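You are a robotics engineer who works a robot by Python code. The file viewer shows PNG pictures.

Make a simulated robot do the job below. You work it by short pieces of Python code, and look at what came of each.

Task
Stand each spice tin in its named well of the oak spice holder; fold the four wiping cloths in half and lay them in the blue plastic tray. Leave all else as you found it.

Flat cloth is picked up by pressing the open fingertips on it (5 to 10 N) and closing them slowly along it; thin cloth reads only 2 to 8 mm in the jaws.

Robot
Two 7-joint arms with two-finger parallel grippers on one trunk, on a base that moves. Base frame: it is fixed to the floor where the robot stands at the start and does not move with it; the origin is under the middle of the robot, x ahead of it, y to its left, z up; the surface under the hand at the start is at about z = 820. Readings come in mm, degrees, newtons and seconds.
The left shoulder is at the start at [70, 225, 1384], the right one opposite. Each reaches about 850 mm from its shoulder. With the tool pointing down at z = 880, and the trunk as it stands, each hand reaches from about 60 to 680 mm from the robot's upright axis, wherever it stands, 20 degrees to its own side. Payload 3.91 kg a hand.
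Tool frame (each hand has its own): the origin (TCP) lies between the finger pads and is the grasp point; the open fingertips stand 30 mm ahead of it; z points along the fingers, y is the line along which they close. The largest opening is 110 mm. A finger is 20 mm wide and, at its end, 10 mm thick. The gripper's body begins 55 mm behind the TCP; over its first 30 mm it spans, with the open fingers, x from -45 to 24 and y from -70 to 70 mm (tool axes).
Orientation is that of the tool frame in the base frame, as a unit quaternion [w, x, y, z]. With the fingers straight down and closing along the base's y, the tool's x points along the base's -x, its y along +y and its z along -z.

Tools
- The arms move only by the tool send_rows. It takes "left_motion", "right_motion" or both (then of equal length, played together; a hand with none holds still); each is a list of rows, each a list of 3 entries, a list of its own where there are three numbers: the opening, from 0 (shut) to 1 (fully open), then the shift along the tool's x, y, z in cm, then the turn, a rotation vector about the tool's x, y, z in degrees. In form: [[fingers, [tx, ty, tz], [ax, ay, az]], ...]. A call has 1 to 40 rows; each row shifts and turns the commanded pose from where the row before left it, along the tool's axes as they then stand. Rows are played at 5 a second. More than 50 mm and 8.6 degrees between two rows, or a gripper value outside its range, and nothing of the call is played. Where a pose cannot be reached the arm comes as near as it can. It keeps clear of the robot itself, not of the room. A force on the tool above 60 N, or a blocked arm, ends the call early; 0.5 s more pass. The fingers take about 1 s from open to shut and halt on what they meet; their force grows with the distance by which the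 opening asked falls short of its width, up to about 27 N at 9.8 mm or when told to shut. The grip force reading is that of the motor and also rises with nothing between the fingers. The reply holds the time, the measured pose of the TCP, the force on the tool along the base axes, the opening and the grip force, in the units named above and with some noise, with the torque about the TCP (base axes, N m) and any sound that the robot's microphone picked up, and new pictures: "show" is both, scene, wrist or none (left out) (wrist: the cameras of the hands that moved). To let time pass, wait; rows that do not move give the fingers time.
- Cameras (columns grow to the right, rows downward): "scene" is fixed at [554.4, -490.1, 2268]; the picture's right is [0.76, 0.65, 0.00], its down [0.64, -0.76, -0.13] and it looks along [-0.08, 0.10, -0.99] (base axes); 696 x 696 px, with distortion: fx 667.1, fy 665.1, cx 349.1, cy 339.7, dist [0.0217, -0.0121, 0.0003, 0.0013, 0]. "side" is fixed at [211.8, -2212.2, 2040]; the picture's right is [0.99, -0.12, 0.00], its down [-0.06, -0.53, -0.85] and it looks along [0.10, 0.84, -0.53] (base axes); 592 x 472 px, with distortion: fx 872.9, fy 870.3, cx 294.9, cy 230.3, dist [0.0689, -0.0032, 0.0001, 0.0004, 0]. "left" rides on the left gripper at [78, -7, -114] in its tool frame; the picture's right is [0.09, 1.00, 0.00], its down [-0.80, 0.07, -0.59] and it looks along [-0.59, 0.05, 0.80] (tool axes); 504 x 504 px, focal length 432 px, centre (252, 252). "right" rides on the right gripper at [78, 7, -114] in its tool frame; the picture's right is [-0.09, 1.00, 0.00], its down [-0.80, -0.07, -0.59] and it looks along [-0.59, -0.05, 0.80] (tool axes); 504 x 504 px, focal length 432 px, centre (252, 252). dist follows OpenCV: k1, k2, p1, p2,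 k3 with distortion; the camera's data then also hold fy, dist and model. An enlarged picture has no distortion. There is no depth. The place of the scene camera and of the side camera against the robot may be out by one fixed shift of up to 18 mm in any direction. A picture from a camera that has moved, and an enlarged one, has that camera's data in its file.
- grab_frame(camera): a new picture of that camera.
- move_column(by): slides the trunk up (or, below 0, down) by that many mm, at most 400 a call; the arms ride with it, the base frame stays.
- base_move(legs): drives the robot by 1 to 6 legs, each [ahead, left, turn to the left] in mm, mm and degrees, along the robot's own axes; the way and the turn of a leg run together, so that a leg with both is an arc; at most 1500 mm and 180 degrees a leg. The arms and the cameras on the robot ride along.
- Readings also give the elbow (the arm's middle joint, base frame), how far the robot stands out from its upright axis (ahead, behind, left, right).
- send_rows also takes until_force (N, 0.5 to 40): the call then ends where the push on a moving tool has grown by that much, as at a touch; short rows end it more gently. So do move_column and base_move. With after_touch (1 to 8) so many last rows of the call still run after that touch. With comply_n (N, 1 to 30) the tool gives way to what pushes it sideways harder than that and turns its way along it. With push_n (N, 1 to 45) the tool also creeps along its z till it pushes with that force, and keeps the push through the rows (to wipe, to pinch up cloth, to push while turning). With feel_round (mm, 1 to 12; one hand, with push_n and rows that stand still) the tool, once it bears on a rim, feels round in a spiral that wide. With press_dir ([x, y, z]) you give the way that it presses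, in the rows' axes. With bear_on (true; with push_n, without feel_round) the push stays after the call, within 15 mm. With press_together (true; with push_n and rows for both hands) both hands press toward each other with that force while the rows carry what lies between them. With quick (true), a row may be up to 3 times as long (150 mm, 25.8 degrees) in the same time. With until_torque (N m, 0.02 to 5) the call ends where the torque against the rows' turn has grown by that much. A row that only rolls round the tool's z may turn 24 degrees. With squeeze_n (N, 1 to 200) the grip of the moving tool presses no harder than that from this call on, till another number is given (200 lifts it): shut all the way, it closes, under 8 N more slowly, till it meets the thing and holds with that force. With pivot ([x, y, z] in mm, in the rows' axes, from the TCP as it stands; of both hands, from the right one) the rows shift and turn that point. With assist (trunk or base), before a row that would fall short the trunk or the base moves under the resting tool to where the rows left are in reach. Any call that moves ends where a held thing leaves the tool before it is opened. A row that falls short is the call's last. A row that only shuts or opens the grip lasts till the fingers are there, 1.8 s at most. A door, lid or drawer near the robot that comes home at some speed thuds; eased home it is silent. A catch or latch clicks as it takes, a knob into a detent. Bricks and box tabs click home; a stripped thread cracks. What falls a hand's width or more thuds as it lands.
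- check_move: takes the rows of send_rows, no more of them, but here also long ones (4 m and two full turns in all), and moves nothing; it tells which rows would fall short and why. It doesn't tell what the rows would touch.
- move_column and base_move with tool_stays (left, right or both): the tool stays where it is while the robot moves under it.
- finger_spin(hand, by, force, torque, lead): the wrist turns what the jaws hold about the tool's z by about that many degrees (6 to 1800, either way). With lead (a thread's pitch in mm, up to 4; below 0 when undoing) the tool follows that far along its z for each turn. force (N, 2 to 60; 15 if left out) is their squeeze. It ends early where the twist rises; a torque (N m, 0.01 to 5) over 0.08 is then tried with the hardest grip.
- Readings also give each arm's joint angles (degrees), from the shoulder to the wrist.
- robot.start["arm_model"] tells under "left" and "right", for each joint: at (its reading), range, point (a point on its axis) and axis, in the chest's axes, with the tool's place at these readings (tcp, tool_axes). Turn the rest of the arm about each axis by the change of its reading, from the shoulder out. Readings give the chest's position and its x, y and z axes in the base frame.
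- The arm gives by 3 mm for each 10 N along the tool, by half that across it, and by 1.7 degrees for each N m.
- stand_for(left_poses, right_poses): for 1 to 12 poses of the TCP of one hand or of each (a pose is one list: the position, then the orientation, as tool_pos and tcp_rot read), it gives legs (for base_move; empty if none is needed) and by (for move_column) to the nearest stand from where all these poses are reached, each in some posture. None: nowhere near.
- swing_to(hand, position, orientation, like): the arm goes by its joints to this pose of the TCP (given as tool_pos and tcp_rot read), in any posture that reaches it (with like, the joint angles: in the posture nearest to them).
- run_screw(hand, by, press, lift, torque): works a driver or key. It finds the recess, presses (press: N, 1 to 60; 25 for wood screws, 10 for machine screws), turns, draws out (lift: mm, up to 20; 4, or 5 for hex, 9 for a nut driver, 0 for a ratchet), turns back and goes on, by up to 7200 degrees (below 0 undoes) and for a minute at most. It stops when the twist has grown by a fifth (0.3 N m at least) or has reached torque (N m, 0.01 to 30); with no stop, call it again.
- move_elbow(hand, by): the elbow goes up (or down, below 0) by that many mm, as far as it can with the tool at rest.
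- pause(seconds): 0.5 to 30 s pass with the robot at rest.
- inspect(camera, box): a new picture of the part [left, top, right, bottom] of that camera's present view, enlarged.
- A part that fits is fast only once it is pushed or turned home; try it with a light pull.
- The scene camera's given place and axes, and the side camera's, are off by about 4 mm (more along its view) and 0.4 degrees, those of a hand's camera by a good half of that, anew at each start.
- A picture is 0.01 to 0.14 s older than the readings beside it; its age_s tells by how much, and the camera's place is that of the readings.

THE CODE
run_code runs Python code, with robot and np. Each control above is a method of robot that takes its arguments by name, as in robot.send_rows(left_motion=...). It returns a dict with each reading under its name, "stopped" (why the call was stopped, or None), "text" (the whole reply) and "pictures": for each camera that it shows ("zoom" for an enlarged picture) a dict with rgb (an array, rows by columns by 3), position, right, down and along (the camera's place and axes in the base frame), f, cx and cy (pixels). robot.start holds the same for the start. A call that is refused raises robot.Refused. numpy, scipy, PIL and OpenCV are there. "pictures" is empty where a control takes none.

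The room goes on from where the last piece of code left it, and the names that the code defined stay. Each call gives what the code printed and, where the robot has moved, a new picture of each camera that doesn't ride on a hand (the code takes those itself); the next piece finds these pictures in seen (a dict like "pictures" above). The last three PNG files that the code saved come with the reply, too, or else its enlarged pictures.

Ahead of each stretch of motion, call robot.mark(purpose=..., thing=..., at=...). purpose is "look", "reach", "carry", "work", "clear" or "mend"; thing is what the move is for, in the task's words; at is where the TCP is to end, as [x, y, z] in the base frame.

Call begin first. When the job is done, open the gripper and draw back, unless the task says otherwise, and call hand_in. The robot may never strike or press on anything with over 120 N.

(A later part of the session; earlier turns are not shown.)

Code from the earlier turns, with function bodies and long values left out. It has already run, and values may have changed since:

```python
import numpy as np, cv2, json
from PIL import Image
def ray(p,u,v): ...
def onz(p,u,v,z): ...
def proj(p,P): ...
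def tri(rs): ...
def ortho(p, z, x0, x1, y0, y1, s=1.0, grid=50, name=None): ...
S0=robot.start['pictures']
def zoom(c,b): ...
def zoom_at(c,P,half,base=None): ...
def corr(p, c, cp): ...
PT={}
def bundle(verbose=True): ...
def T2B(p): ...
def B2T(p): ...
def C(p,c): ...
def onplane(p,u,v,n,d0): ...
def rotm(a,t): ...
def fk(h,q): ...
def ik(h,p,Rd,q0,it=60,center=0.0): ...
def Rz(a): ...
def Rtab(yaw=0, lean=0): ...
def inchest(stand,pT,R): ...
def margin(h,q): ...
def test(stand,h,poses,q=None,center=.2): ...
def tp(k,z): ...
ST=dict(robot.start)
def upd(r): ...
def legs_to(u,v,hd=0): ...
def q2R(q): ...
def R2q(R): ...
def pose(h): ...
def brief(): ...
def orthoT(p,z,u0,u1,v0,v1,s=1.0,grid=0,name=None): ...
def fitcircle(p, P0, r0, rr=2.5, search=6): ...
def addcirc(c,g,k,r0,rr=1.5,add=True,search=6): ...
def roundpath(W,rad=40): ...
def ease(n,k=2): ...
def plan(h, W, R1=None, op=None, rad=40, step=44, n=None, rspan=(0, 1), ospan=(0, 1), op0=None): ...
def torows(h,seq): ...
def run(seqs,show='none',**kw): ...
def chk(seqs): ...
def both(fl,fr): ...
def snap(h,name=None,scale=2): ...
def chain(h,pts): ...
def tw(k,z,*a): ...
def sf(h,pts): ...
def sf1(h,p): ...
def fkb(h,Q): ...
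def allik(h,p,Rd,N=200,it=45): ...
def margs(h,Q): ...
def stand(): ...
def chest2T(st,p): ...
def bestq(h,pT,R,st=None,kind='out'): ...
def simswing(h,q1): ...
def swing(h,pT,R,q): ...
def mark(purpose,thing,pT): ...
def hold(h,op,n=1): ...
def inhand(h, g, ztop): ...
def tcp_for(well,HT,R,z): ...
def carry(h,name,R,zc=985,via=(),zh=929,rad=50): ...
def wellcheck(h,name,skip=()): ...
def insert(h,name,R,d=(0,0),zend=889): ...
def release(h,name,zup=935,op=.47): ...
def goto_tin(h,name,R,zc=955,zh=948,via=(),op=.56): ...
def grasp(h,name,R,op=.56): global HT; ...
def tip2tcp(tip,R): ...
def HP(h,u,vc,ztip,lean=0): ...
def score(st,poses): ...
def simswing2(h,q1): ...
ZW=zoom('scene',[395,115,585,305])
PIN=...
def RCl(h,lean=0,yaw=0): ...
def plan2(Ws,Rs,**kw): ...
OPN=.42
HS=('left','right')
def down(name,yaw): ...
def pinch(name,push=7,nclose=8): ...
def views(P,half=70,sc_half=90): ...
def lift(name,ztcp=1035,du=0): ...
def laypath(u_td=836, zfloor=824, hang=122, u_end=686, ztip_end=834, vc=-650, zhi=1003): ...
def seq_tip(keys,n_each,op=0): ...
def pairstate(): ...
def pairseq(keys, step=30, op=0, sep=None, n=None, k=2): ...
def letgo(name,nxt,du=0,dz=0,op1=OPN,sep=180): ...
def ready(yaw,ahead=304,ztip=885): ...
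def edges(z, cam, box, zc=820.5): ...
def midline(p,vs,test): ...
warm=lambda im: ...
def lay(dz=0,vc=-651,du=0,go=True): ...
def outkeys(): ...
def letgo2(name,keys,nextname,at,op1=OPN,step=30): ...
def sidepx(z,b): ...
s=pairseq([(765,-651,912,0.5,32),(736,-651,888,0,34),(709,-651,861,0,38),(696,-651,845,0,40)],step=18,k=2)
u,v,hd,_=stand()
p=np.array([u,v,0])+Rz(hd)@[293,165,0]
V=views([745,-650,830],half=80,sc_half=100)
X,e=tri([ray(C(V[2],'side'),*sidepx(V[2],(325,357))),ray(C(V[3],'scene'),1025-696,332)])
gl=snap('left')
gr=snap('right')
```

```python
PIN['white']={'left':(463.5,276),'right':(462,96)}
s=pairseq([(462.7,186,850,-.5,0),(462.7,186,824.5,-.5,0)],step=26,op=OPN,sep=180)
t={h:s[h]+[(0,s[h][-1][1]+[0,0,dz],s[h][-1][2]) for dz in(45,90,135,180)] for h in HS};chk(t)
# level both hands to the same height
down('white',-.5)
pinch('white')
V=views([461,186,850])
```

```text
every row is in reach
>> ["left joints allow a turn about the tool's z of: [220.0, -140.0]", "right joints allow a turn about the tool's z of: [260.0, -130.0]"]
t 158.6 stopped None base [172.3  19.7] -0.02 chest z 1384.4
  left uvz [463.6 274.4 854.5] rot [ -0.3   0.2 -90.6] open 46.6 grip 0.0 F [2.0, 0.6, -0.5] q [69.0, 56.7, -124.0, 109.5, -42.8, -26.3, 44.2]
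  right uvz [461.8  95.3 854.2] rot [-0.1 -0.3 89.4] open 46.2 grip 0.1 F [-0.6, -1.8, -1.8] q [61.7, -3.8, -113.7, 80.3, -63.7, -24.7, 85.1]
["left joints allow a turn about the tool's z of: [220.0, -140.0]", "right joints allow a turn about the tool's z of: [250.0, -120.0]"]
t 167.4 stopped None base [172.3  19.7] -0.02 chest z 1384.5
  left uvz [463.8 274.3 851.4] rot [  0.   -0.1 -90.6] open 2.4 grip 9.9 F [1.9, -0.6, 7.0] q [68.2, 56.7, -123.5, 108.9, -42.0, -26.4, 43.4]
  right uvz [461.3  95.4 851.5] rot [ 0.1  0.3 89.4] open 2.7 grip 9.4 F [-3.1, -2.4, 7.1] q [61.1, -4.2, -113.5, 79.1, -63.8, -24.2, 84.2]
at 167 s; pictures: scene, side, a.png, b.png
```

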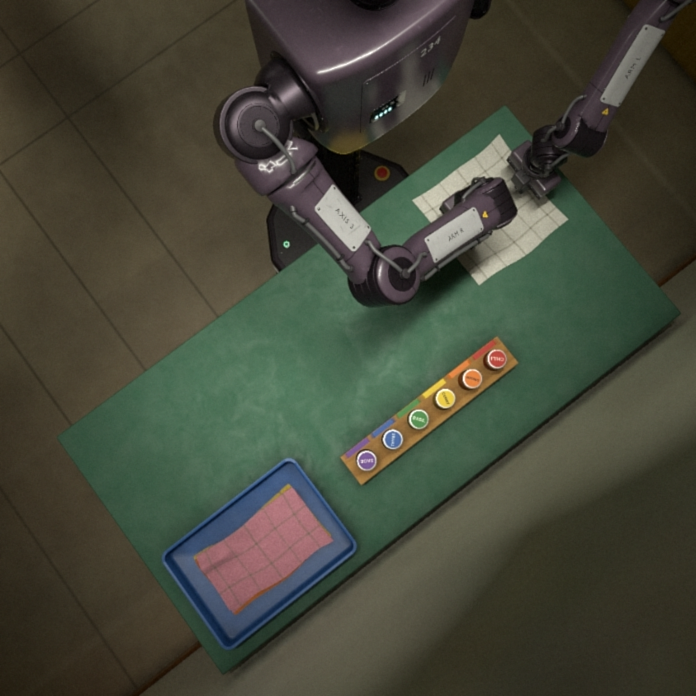

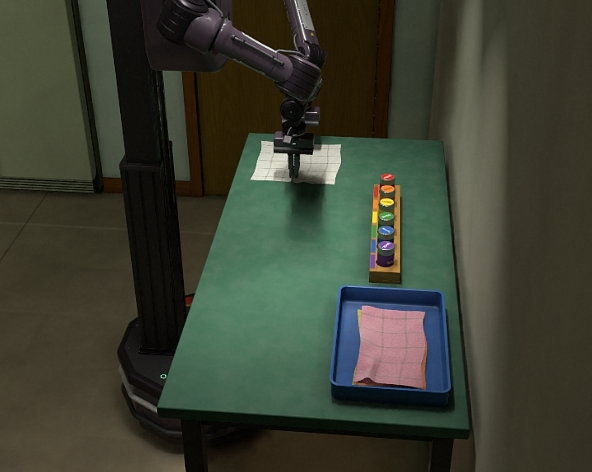

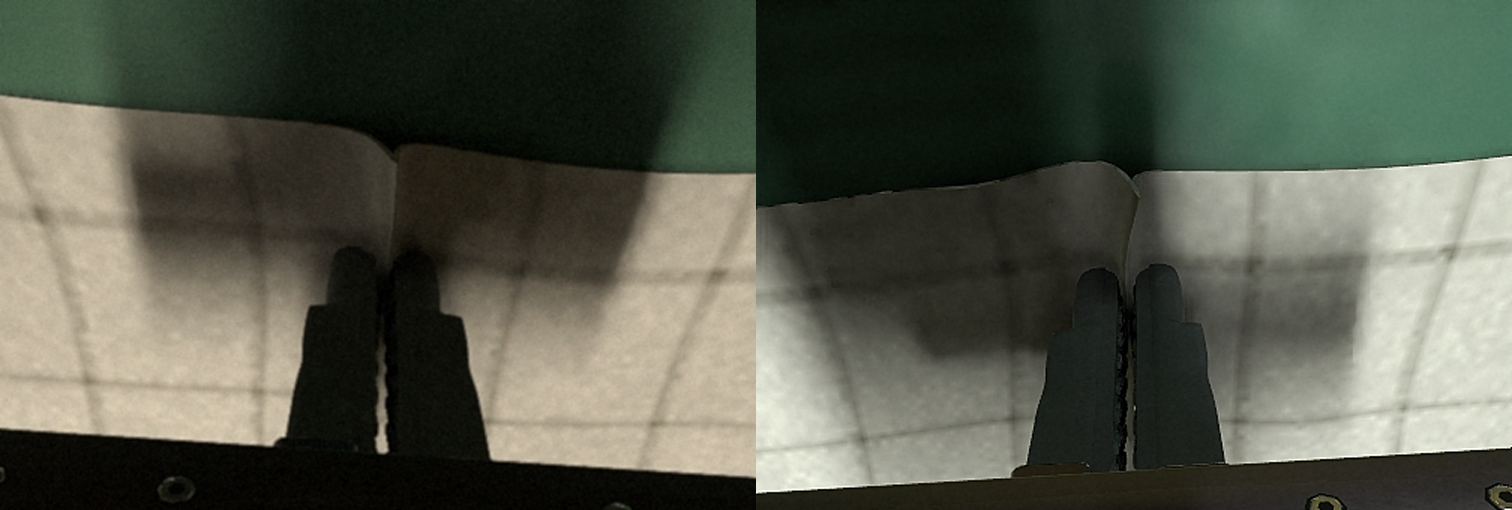

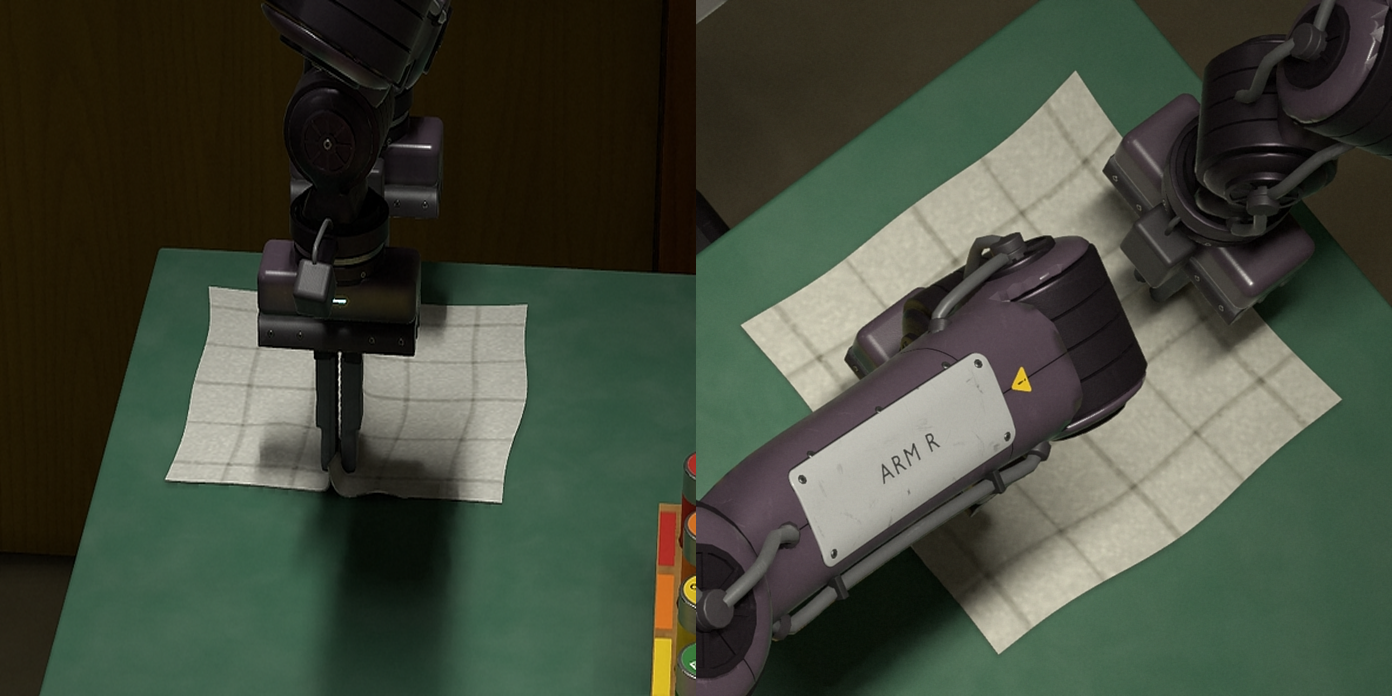

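```python
lift('white',1037)
V=views([461,186,940])
```

```text
every row is in reach
>> ["left joints allow a turn about the tool's z of: [230.0, -110.0]", "right joints allow a turn about the tool's z of: [60.0, -200.0]"]
t 170.0 stopped None base [172.3  19.7] -0.02 chest z 1384.5
  left uvz [ 463.6  274.6 1034.9] rot [ -0.3  -0.  -90.6] open 2.4 grip 10.1 F [0.8, -1.1, 0.9] q [90.0, 72.5, -111.7, 135.9, -74.4, -15.4, 60.5]
  right uvz [ 461.8   94.3 1034.6] rot [ 0.1  0.  89.4] open 2.4 grip 8.8 F [-0.6, 0.2, -1.5] q [92.4, -3.8, -108.1, 106.4, -71.6, -3.0, 110.1]
at 171 s; pictures: scene, side, a.png, b.png
```

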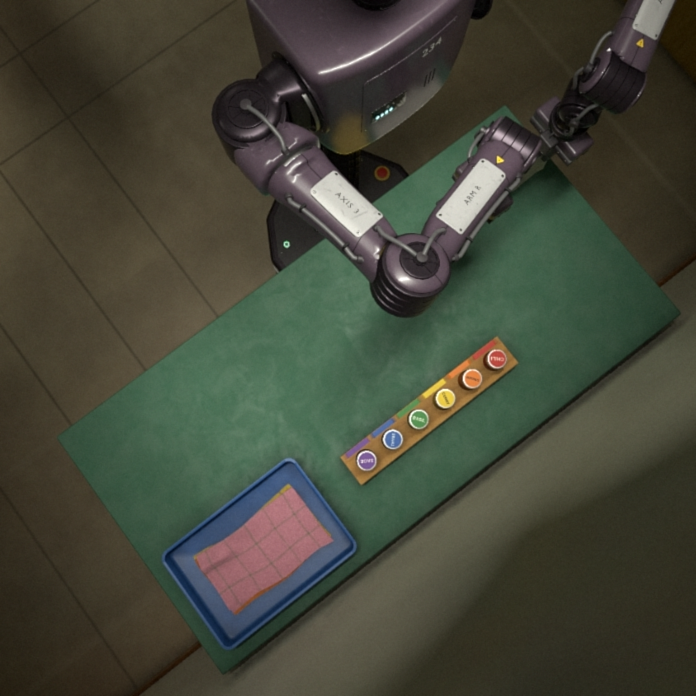

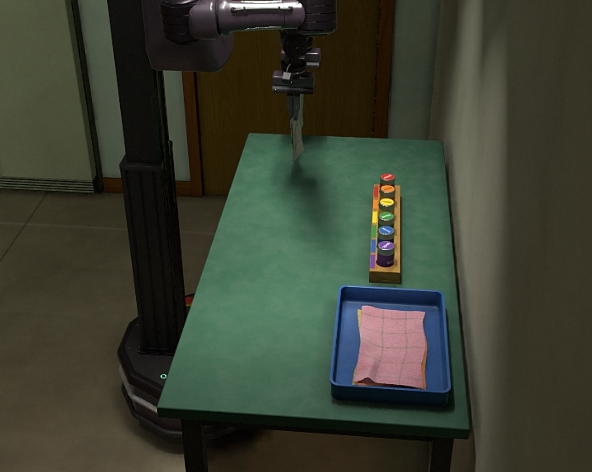

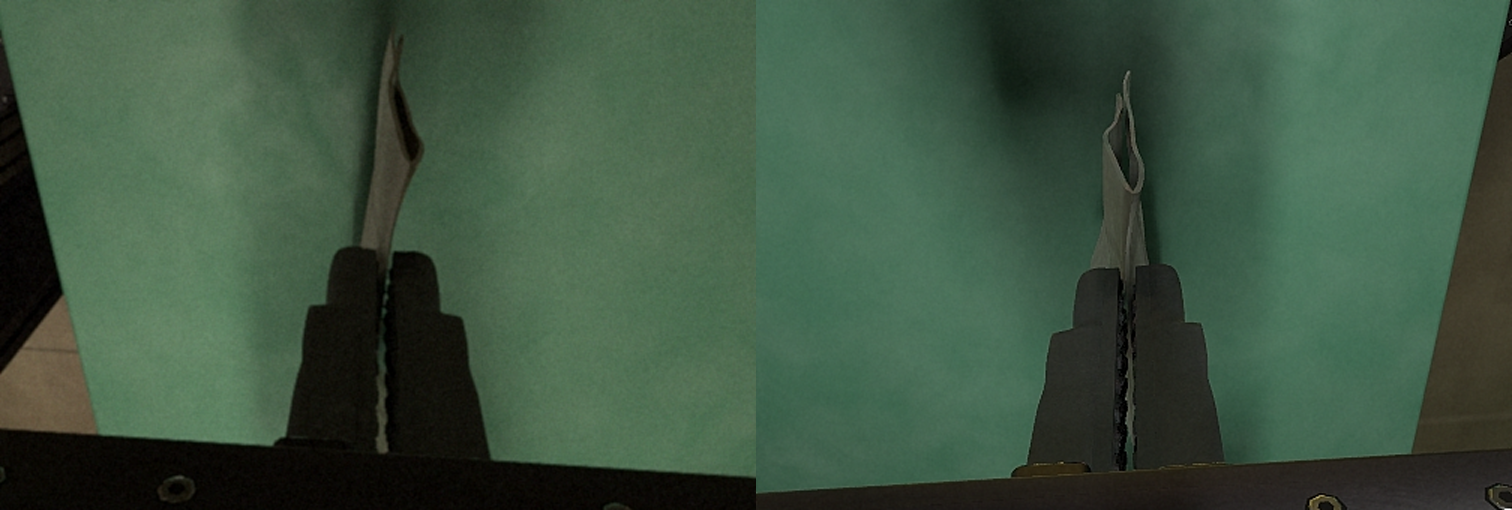

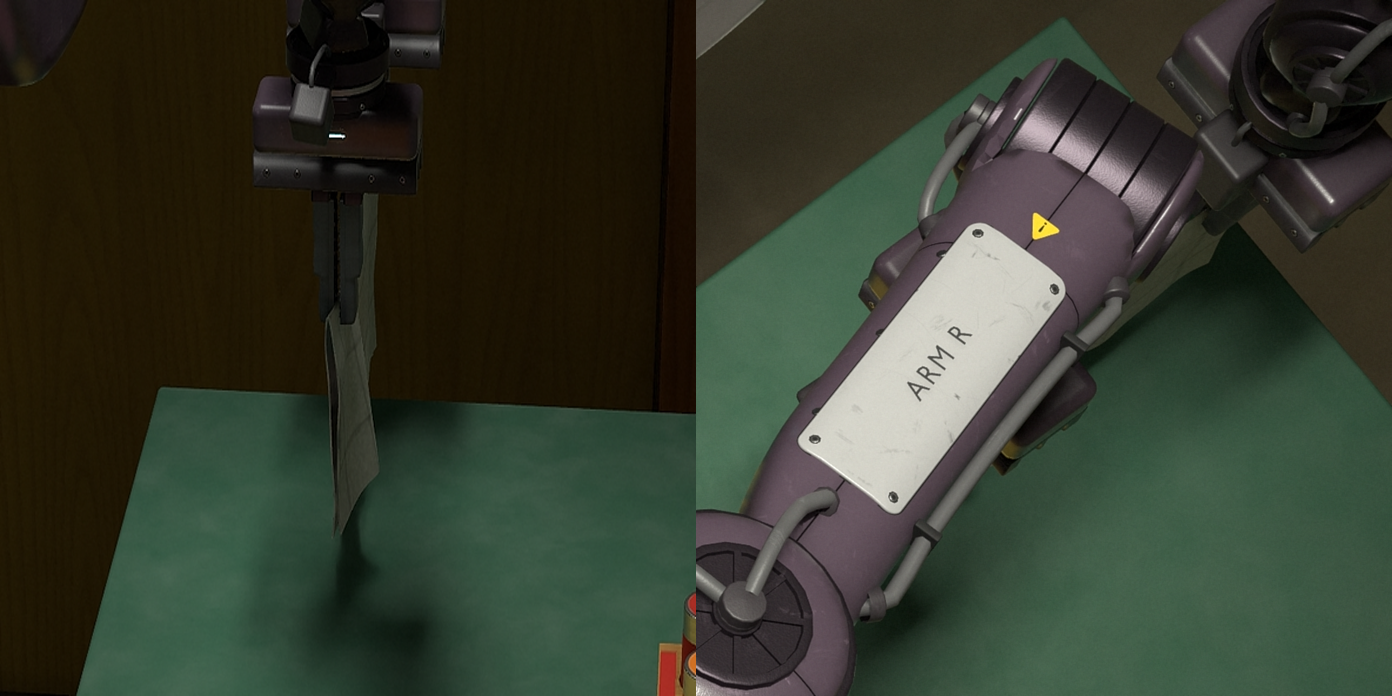

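```python
mark('carry','white wiping cloth',[678,-650,872])
r=upd(robot.base_move(legs=legs_to(180,-500,-10)));brief();print(pairstate())
assert ST['left_opening']>1.5 and ST['right_opening']>1.5
s=pairseq([(575,-560,1005,-4,7),(680,-645,1004,0,15),(788,-651,988,0,22),(831,-651,961,0,26)],step=34,k=3)
print(len(s['left']));chk(s);run(s);brief();print(pairstate())
V=views([780,-650,900],half=85)
```

```text
t 174.5 stopped None base [ 179.4 -505.7] -9.62 chest z 1384.5
  left uvz [ 514.  -303.9 1035.5] rot [   0.1    0.  -100. ] open 2.4 grip 10.4 F [-1.0, -0.7, -1.3] q [90.1, 72.2, -111.6, 135.9, -74.6, -15.6, 61.0]
  right uvz [ 482.1 -481.  1034.3] rot [ 0.1  0.  80. ] open 2.4 grip 8.3 F [-0.8, -0.1, -2.0] q [92.3, -3.8, -108.2, 106.4, -71.6, -3.0, 110.1]
(array([ 4.98089065e+02, -3.92395047e+02,  1.00490006e+03, -1.02357240e+01,
       -1.89324631e-03]), np.float64(179.99223253327688))
17
every row is in reach
>> ["left joints allow a turn about the tool's z of: [260.0, -260.0]", "right joints allow a turn about the tool's z of: [280.0, -230.0]"]
t 179.7 stopped None base [ 179.4 -505.7] -9.62 chest z 1383.7
  left uvz [ 817.8 -561.   987.7] rot [ 20.6 -20.3 -88.3] open 2.4 grip 9.9 F [0.3, -2.6, -1.2] q [86.5, 6.5, -117.2, 63.0, -54.1, -15.6, 68.2]
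  right uvz [ 817.8 -741.1  987.8] rot [-20.4 -20.6  88.4] open 2.4 grip 9.0 F [-0.9, 1.0, -0.8] q [90.2, 19.1, -124.3, 67.3, -38.6, -5.5, 43.7]
(array([ 8.30990831e+02, -6.50937165e+02,  9.60807247e+02,  2.57572624e-02,
        2.60911680e+01]), np.float64(180.11342225823026))
at 181 s; pictures: scene, side, a.png, b.png
```

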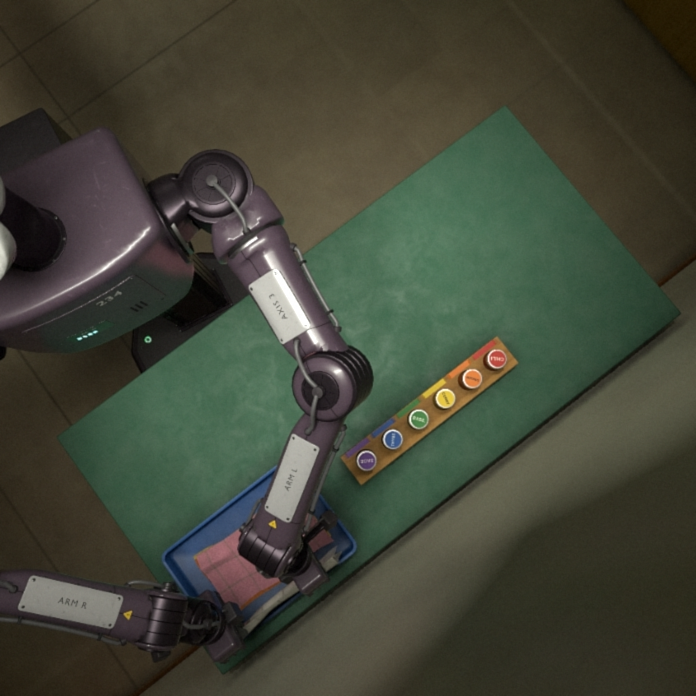

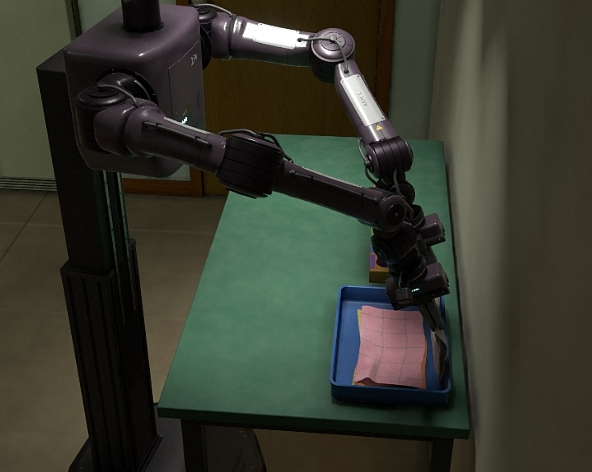

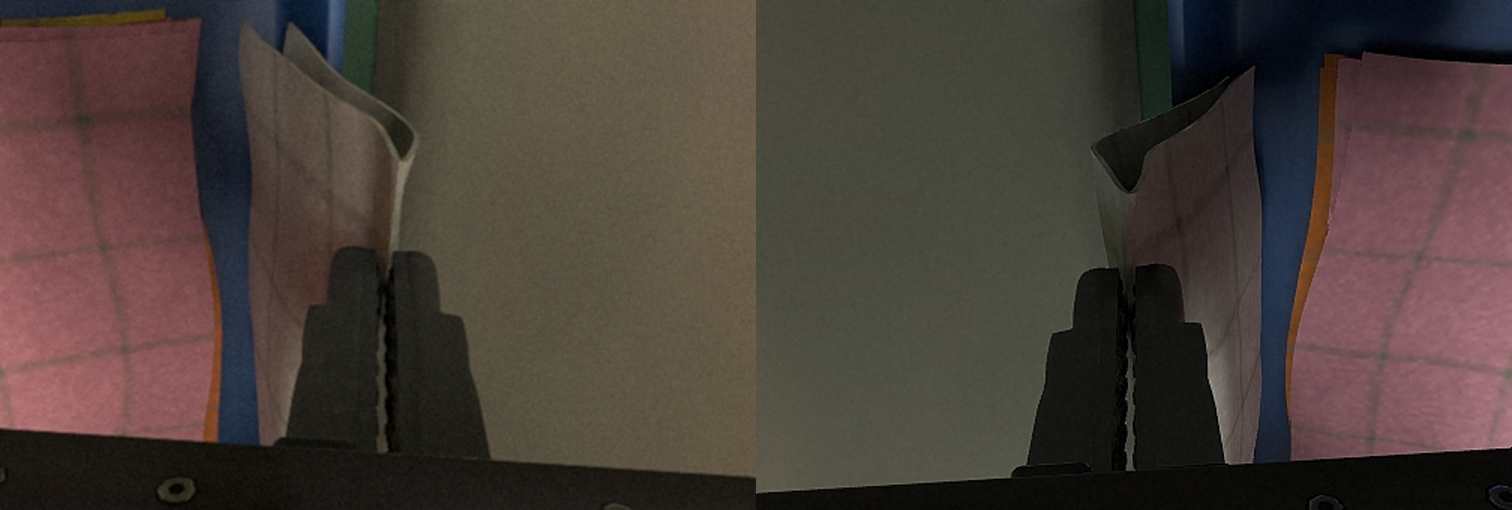

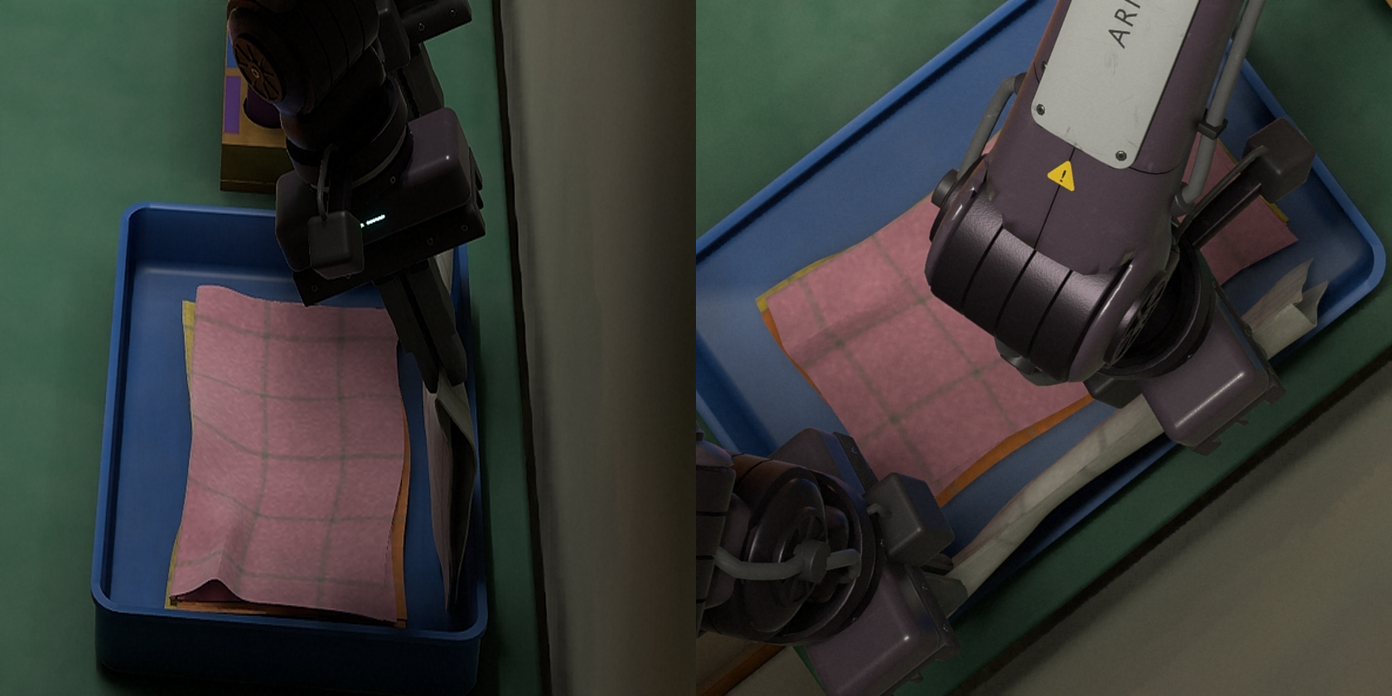

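```python
s=pairseq([(808,-651,939,0,27),(773,-651,917,0,30),(736,-651,889,0,34),(709,-651,863,0,38),(696,-651,847,0,40)],step=18,k=2)
print(len(s['left']));chk(s);run(s);brief();print(pairstate())
V=views([730,-650,850],half=85)
```

```text
12
every row is in reach
>> ["left joints allow a turn about the tool's z of: [270.0, -260.0]", "right joints allow a turn about the tool's z of: [270.0, -210.0]"]
t 184.1 stopped None base [ 179.4 -505.7] -9.62 chest z 1384.7
  left uvz [ 676.4 -561.1  870.2] rot [ 31.4 -31.6 -86.2] open 2.4 grip 10.3 F [0.9, -0.8, -1.1] q [71.7, 4.0, -127.7, 78.6, -44.2, -51.1, 83.3]
  right uvz [ 676.3 -741.8  870.2] rot [-30.9 -31.3  86.1] open 2.4 grip 8.6 F [0.9, 0.9, -1.3] q [69.3, 36.4, -125.5, 89.6, -3.9, -38.8, 23.8]
(array([ 6.95617455e+02, -6.51459083e+02,  8.47207347e+02, -6.94395269e-02,
        3.99652529e+01]), np.float64(180.47764812729687))
at 184 s; pictures: scene, side, a.png, b.png
```

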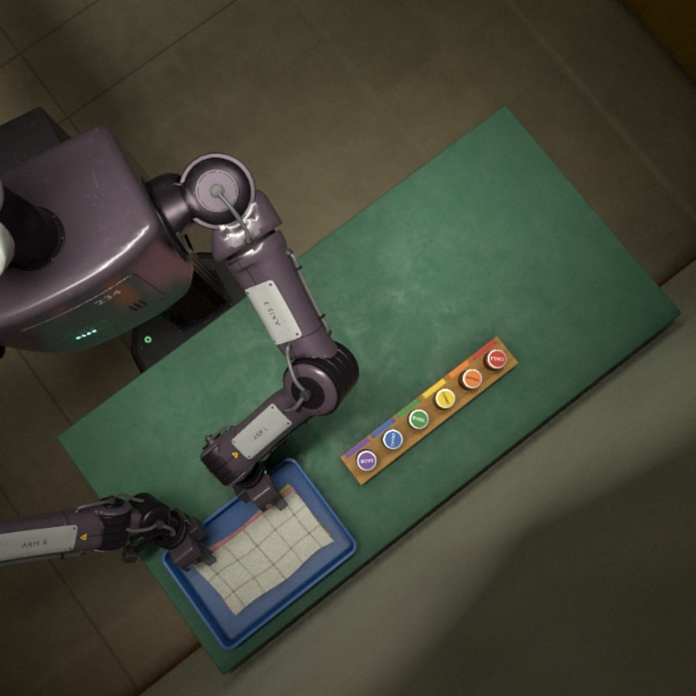

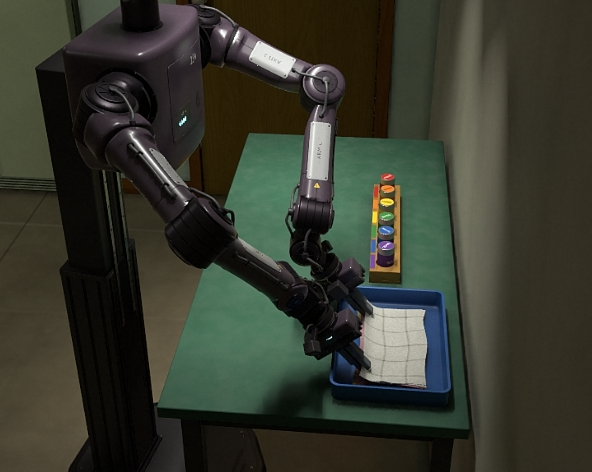

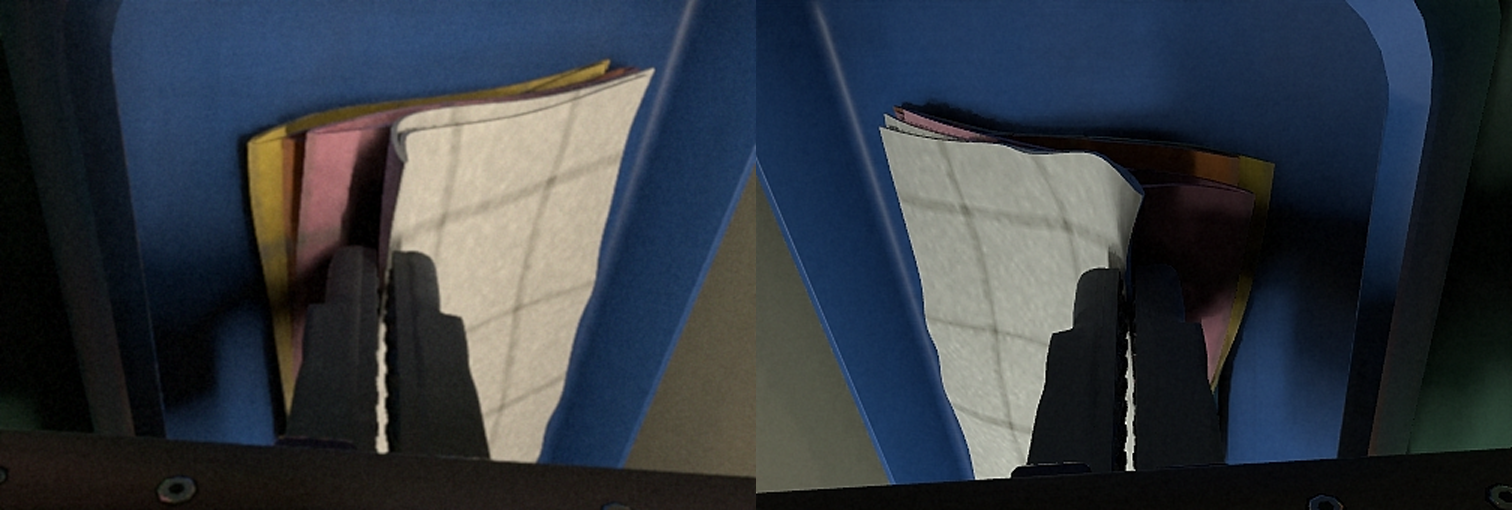

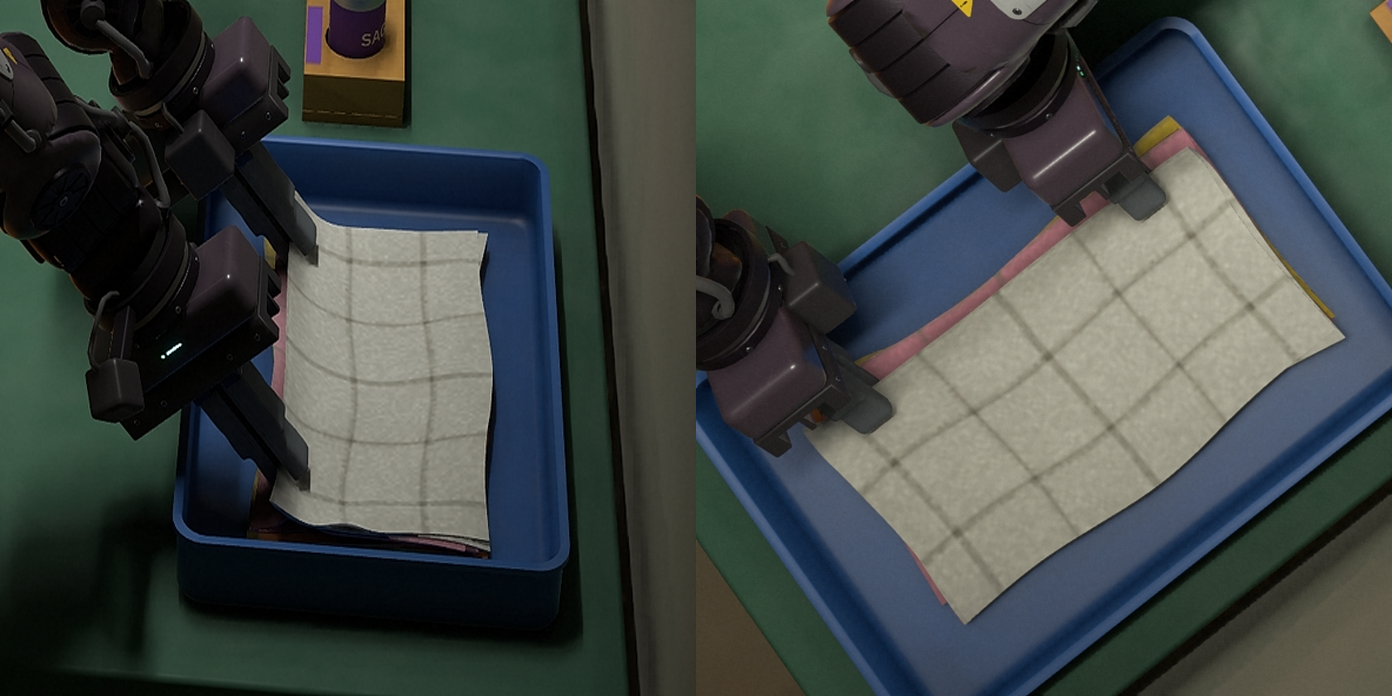

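```python
mark('clear','white wiping cloth',[510,-640,985])
ks=outkeys()+[(600,-648,930,0,26),(520,-640,955,-3,14)]
run({h:hold(h,.15) for h in HS})
s=pairseq(ks,step=28,k=3,sep=186)
n=len(s['left'])
for h in HS: s[h]=[(.15 if i<5 else min(1,.15+.85*(i-4)/(n-6)),P,R) for i,(o,P,R) in enumerate(s[h])]
chk(s);run(s);brief()
V=views([745,-650,830],half=80,sc_half=100)
orthoT(C(V[3],'scene'),836,610,880,-835,-465,s=2.5,grid=20,name='a.png');
z1=zoom('scene',[330,320,530,520]);z2=zoom('side',[330,165,455,290])
Image.fromarray(np.hstack([z1['rgb'],cv2.resize(z2['rgb'],(696,696),interpolation=cv2.INTER_CUBIC)])).save('c.png')
```

```text
>> ["left joints allow a turn about the tool's z of: [270.0, -260.0]", "right joints allow a turn about the tool's z of: [270.0, -210.0]"]
every row is in reach
>> ["left joints allow a turn about the tool's z of: [220.0, -60.0]", "right joints allow a turn about the tool's z of: [110.0, -240.0]"]
t 188.2 stopped None base [ 179.4 -505.7] -9.62 chest z 1383.5
  left uvz [ 517.3 -547.1  984.4] rot [ 10.5 -11.5 -92.3] open 109.5 grip 0.0 F [-0.7, -1.1, -1.0] q [87.4, 9.0, -116.8, 114.0, -70.6, -26.5, 110.9]
  right uvz [ 508.2 -732.3  985.3] rot [-11.2 -10.4  86.2] open 110.2 grip 0.1 F [-1.9, -1.6, -1.8] q [81.7, 50.9, -113.2, 125.9, -61.6, -34.1, 62.8]
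at 188 s; pictures: scene, side, b.png, a.png, c.png
```

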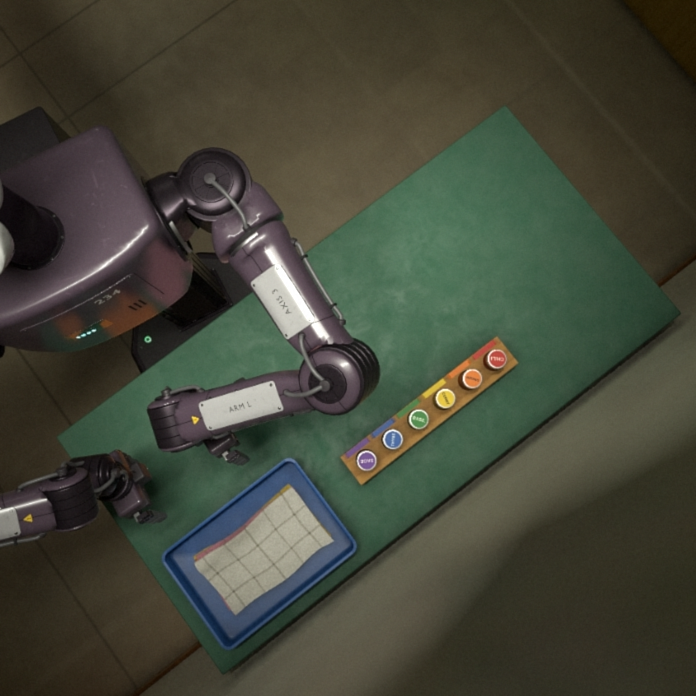

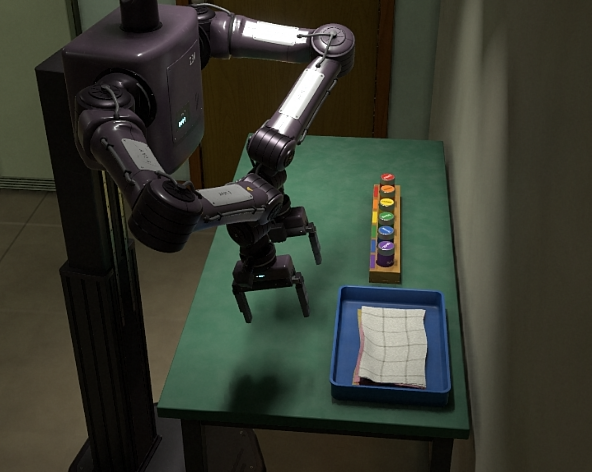

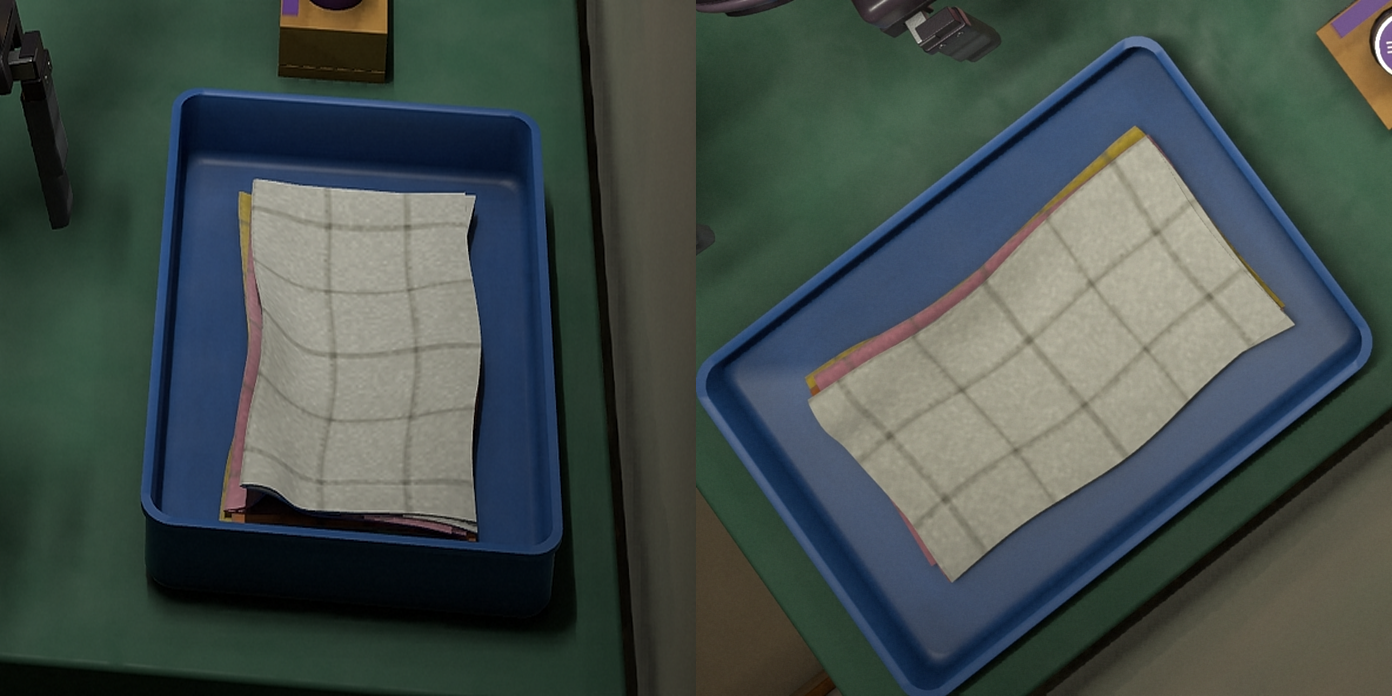

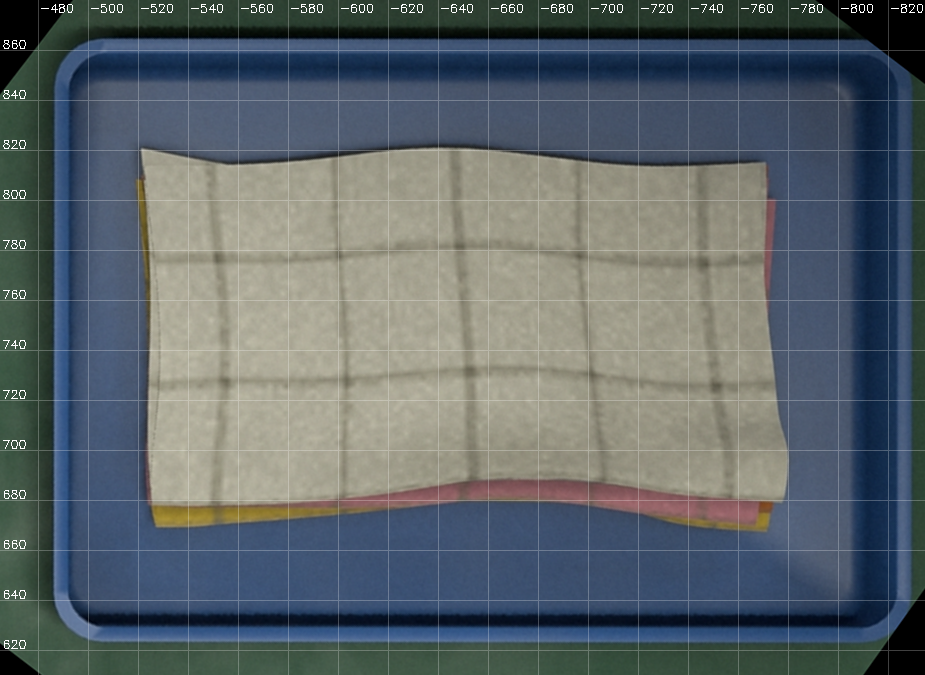

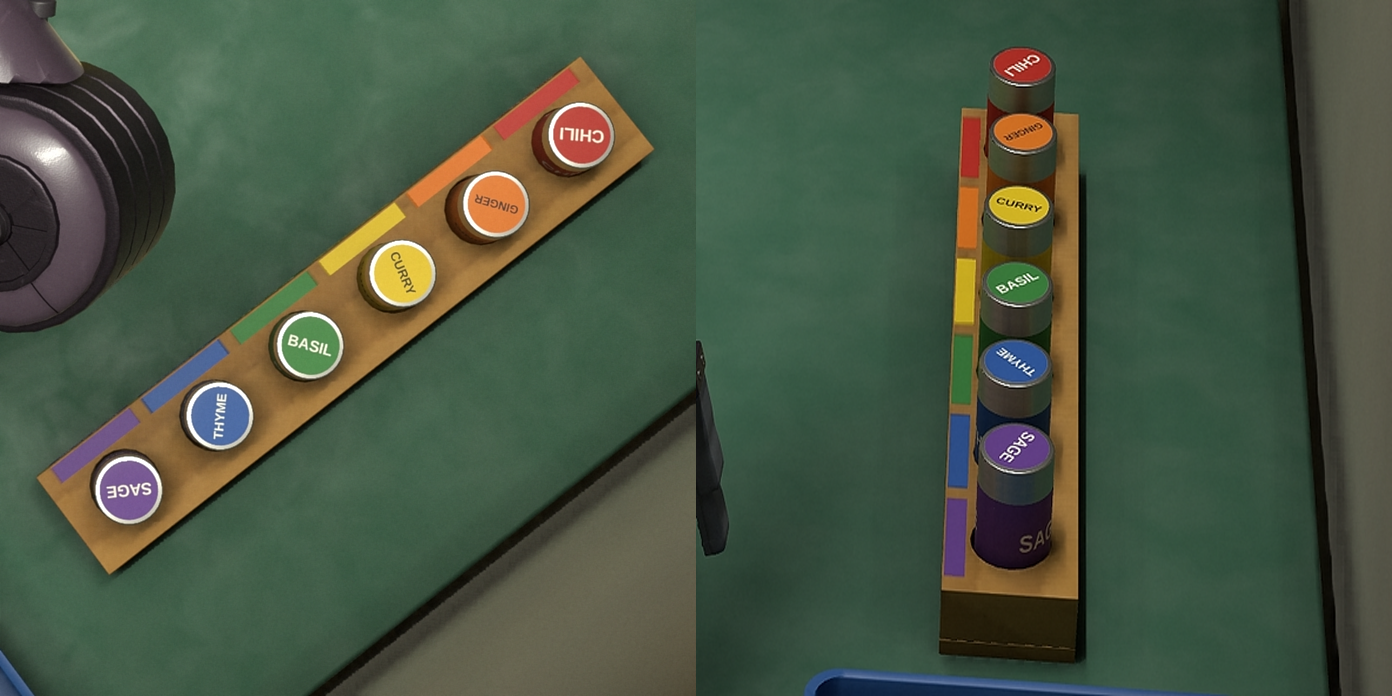

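```python
for n,b,c in(('fold mid',(262,303),(985,279)),('fold -700',(259,368),(916,333)),('fold -600',(253,258),(1047,220)),('fold right',(241,486),(808,399)),('fold left',(253,180),(1144,136)),('stripe mid',(332,354),(1029,340)),('stripe2',(415,351),(1085,404)),('corner r',(477,527),(953,582))):
    X,e=tri([ray(C(V[2],'side'),*sidepx(V[2],b)),ray(C(V[3],'scene'),c[0]-696,c[1])]);print(n,B2T(X).round(1),np.round(e,1))
for n,a,b in(('chili',(581,134),(1022,66)),('ginger',(496,204),(1023,133)),('curry',(402,273),(1019,206)),('basil',(309,345),(1018,284)),('thyme',(219,415),(1016,363)),('sage',(128,489),(1016,448))):
    X,e=tri([ray(C(z1,'scene'),*a),ray(C(z2,'side'),*sidepx(z2,(b[0]-696,b[1])))]);print(n,B2T(X).round(1),'off well',B2T(X-PT['w_'+n])[:2].round(1))
z=zoom('side',[340,300,440,400]);Image.fromarray((255*(cv2.resize(z['rgb'],None,fx=2,fy=2,interpolation=cv2.INTER_CUBIC)/255.)**.7).astype(np.uint8)).save('a.png')
gl=snap('left');gr=snap('right');Image.fromarray(np.hstack([gl['rgb'],gr['rgb']])).save('b.png')
```

```text
fold mid [ 687.2 -648.2  855.5] [0.5 0.5]
fold -700 [ 687.3 -698.5  856.6] [0.3 0.3]
fold -600 [ 681.4 -600.7  845.4] [0.5 0.5]
fold right [ 679.5 -773.5  848.3] [0.6 0.6]
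fold left [ 678.2 -526.3  837.6] [0.2 0.2]
stripe mid [ 731.7 -653.6  831.3] [0.4 0.4]
stripe2 [ 781.7 -648.7  833.1] [0.3 0.3]
corner r [ 815.9 -771.3  832.8] [0.2 0.2]
chili [727.2 -27.  899.7] off well [-0.9 -1. ]
ginger [728.8 -92.9 899.7] off well [0.7 1.2]
curry [ 727.  -162.1  900.1] off well [-1. -0.]
basil [ 727.  -231.4  900. ] off well [-0.8 -1.3]
thyme [ 726.9 -298.1  900. ] off well [-0.8  0.2]
sage [ 728.  -366.1  900.1] off well [0.3 0.3]
at 188 s; pictures: a.png, b.png
```

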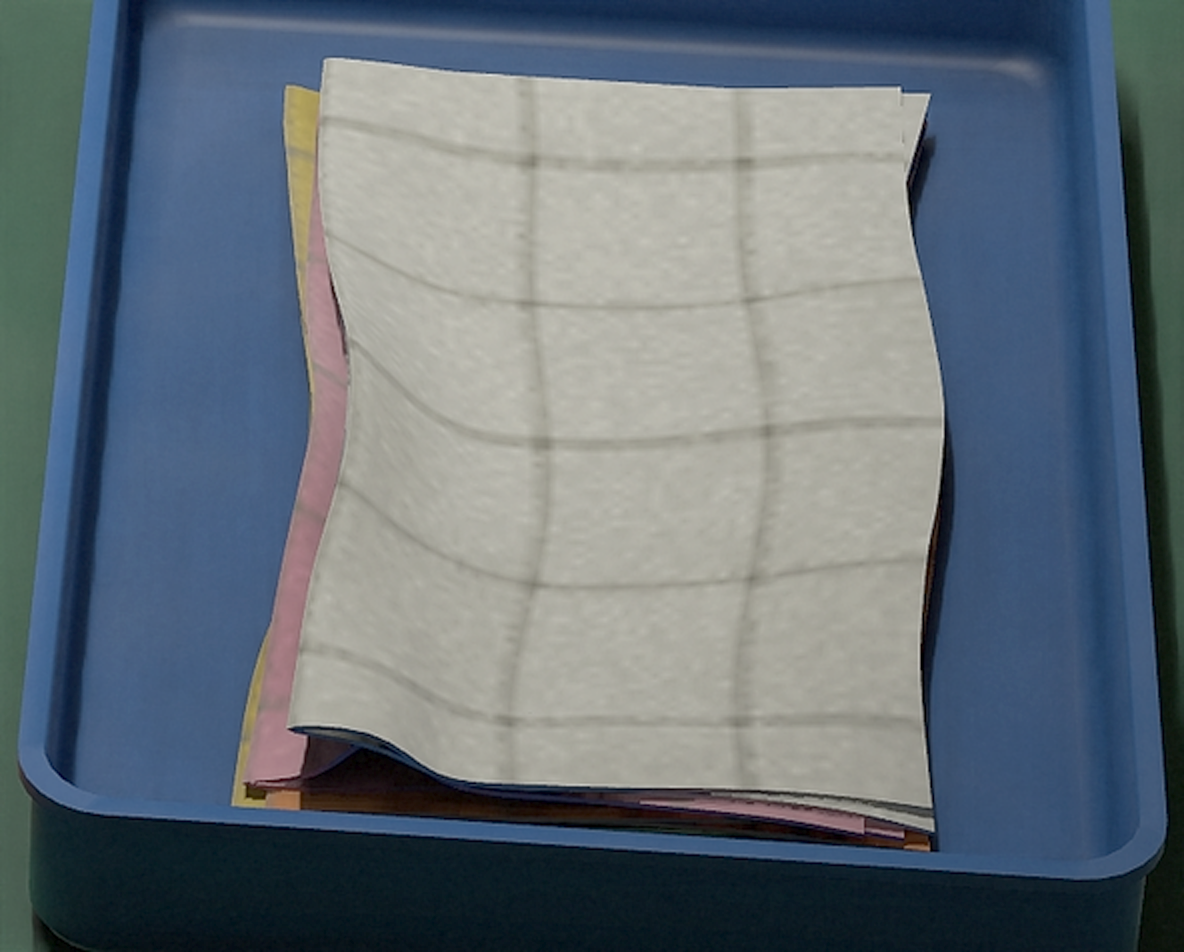

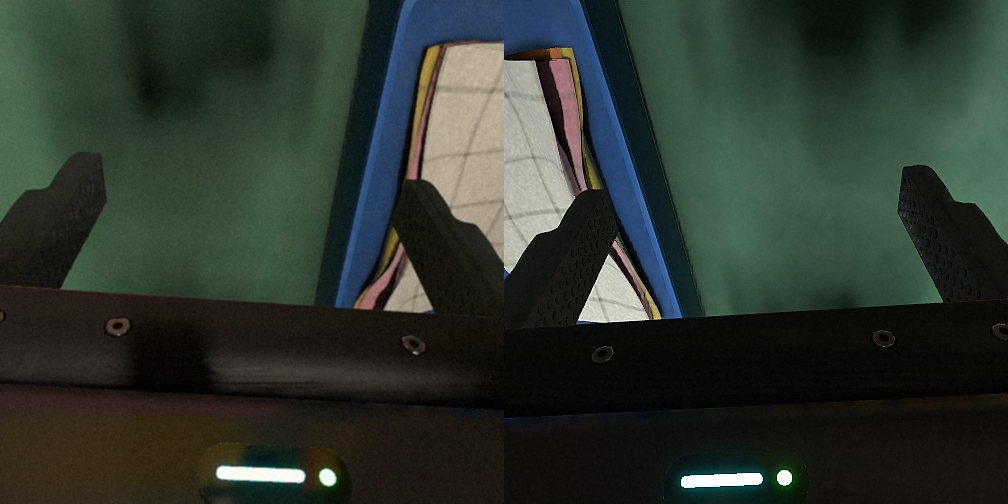

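Request:
hand_in()

```text
Handed in.
```

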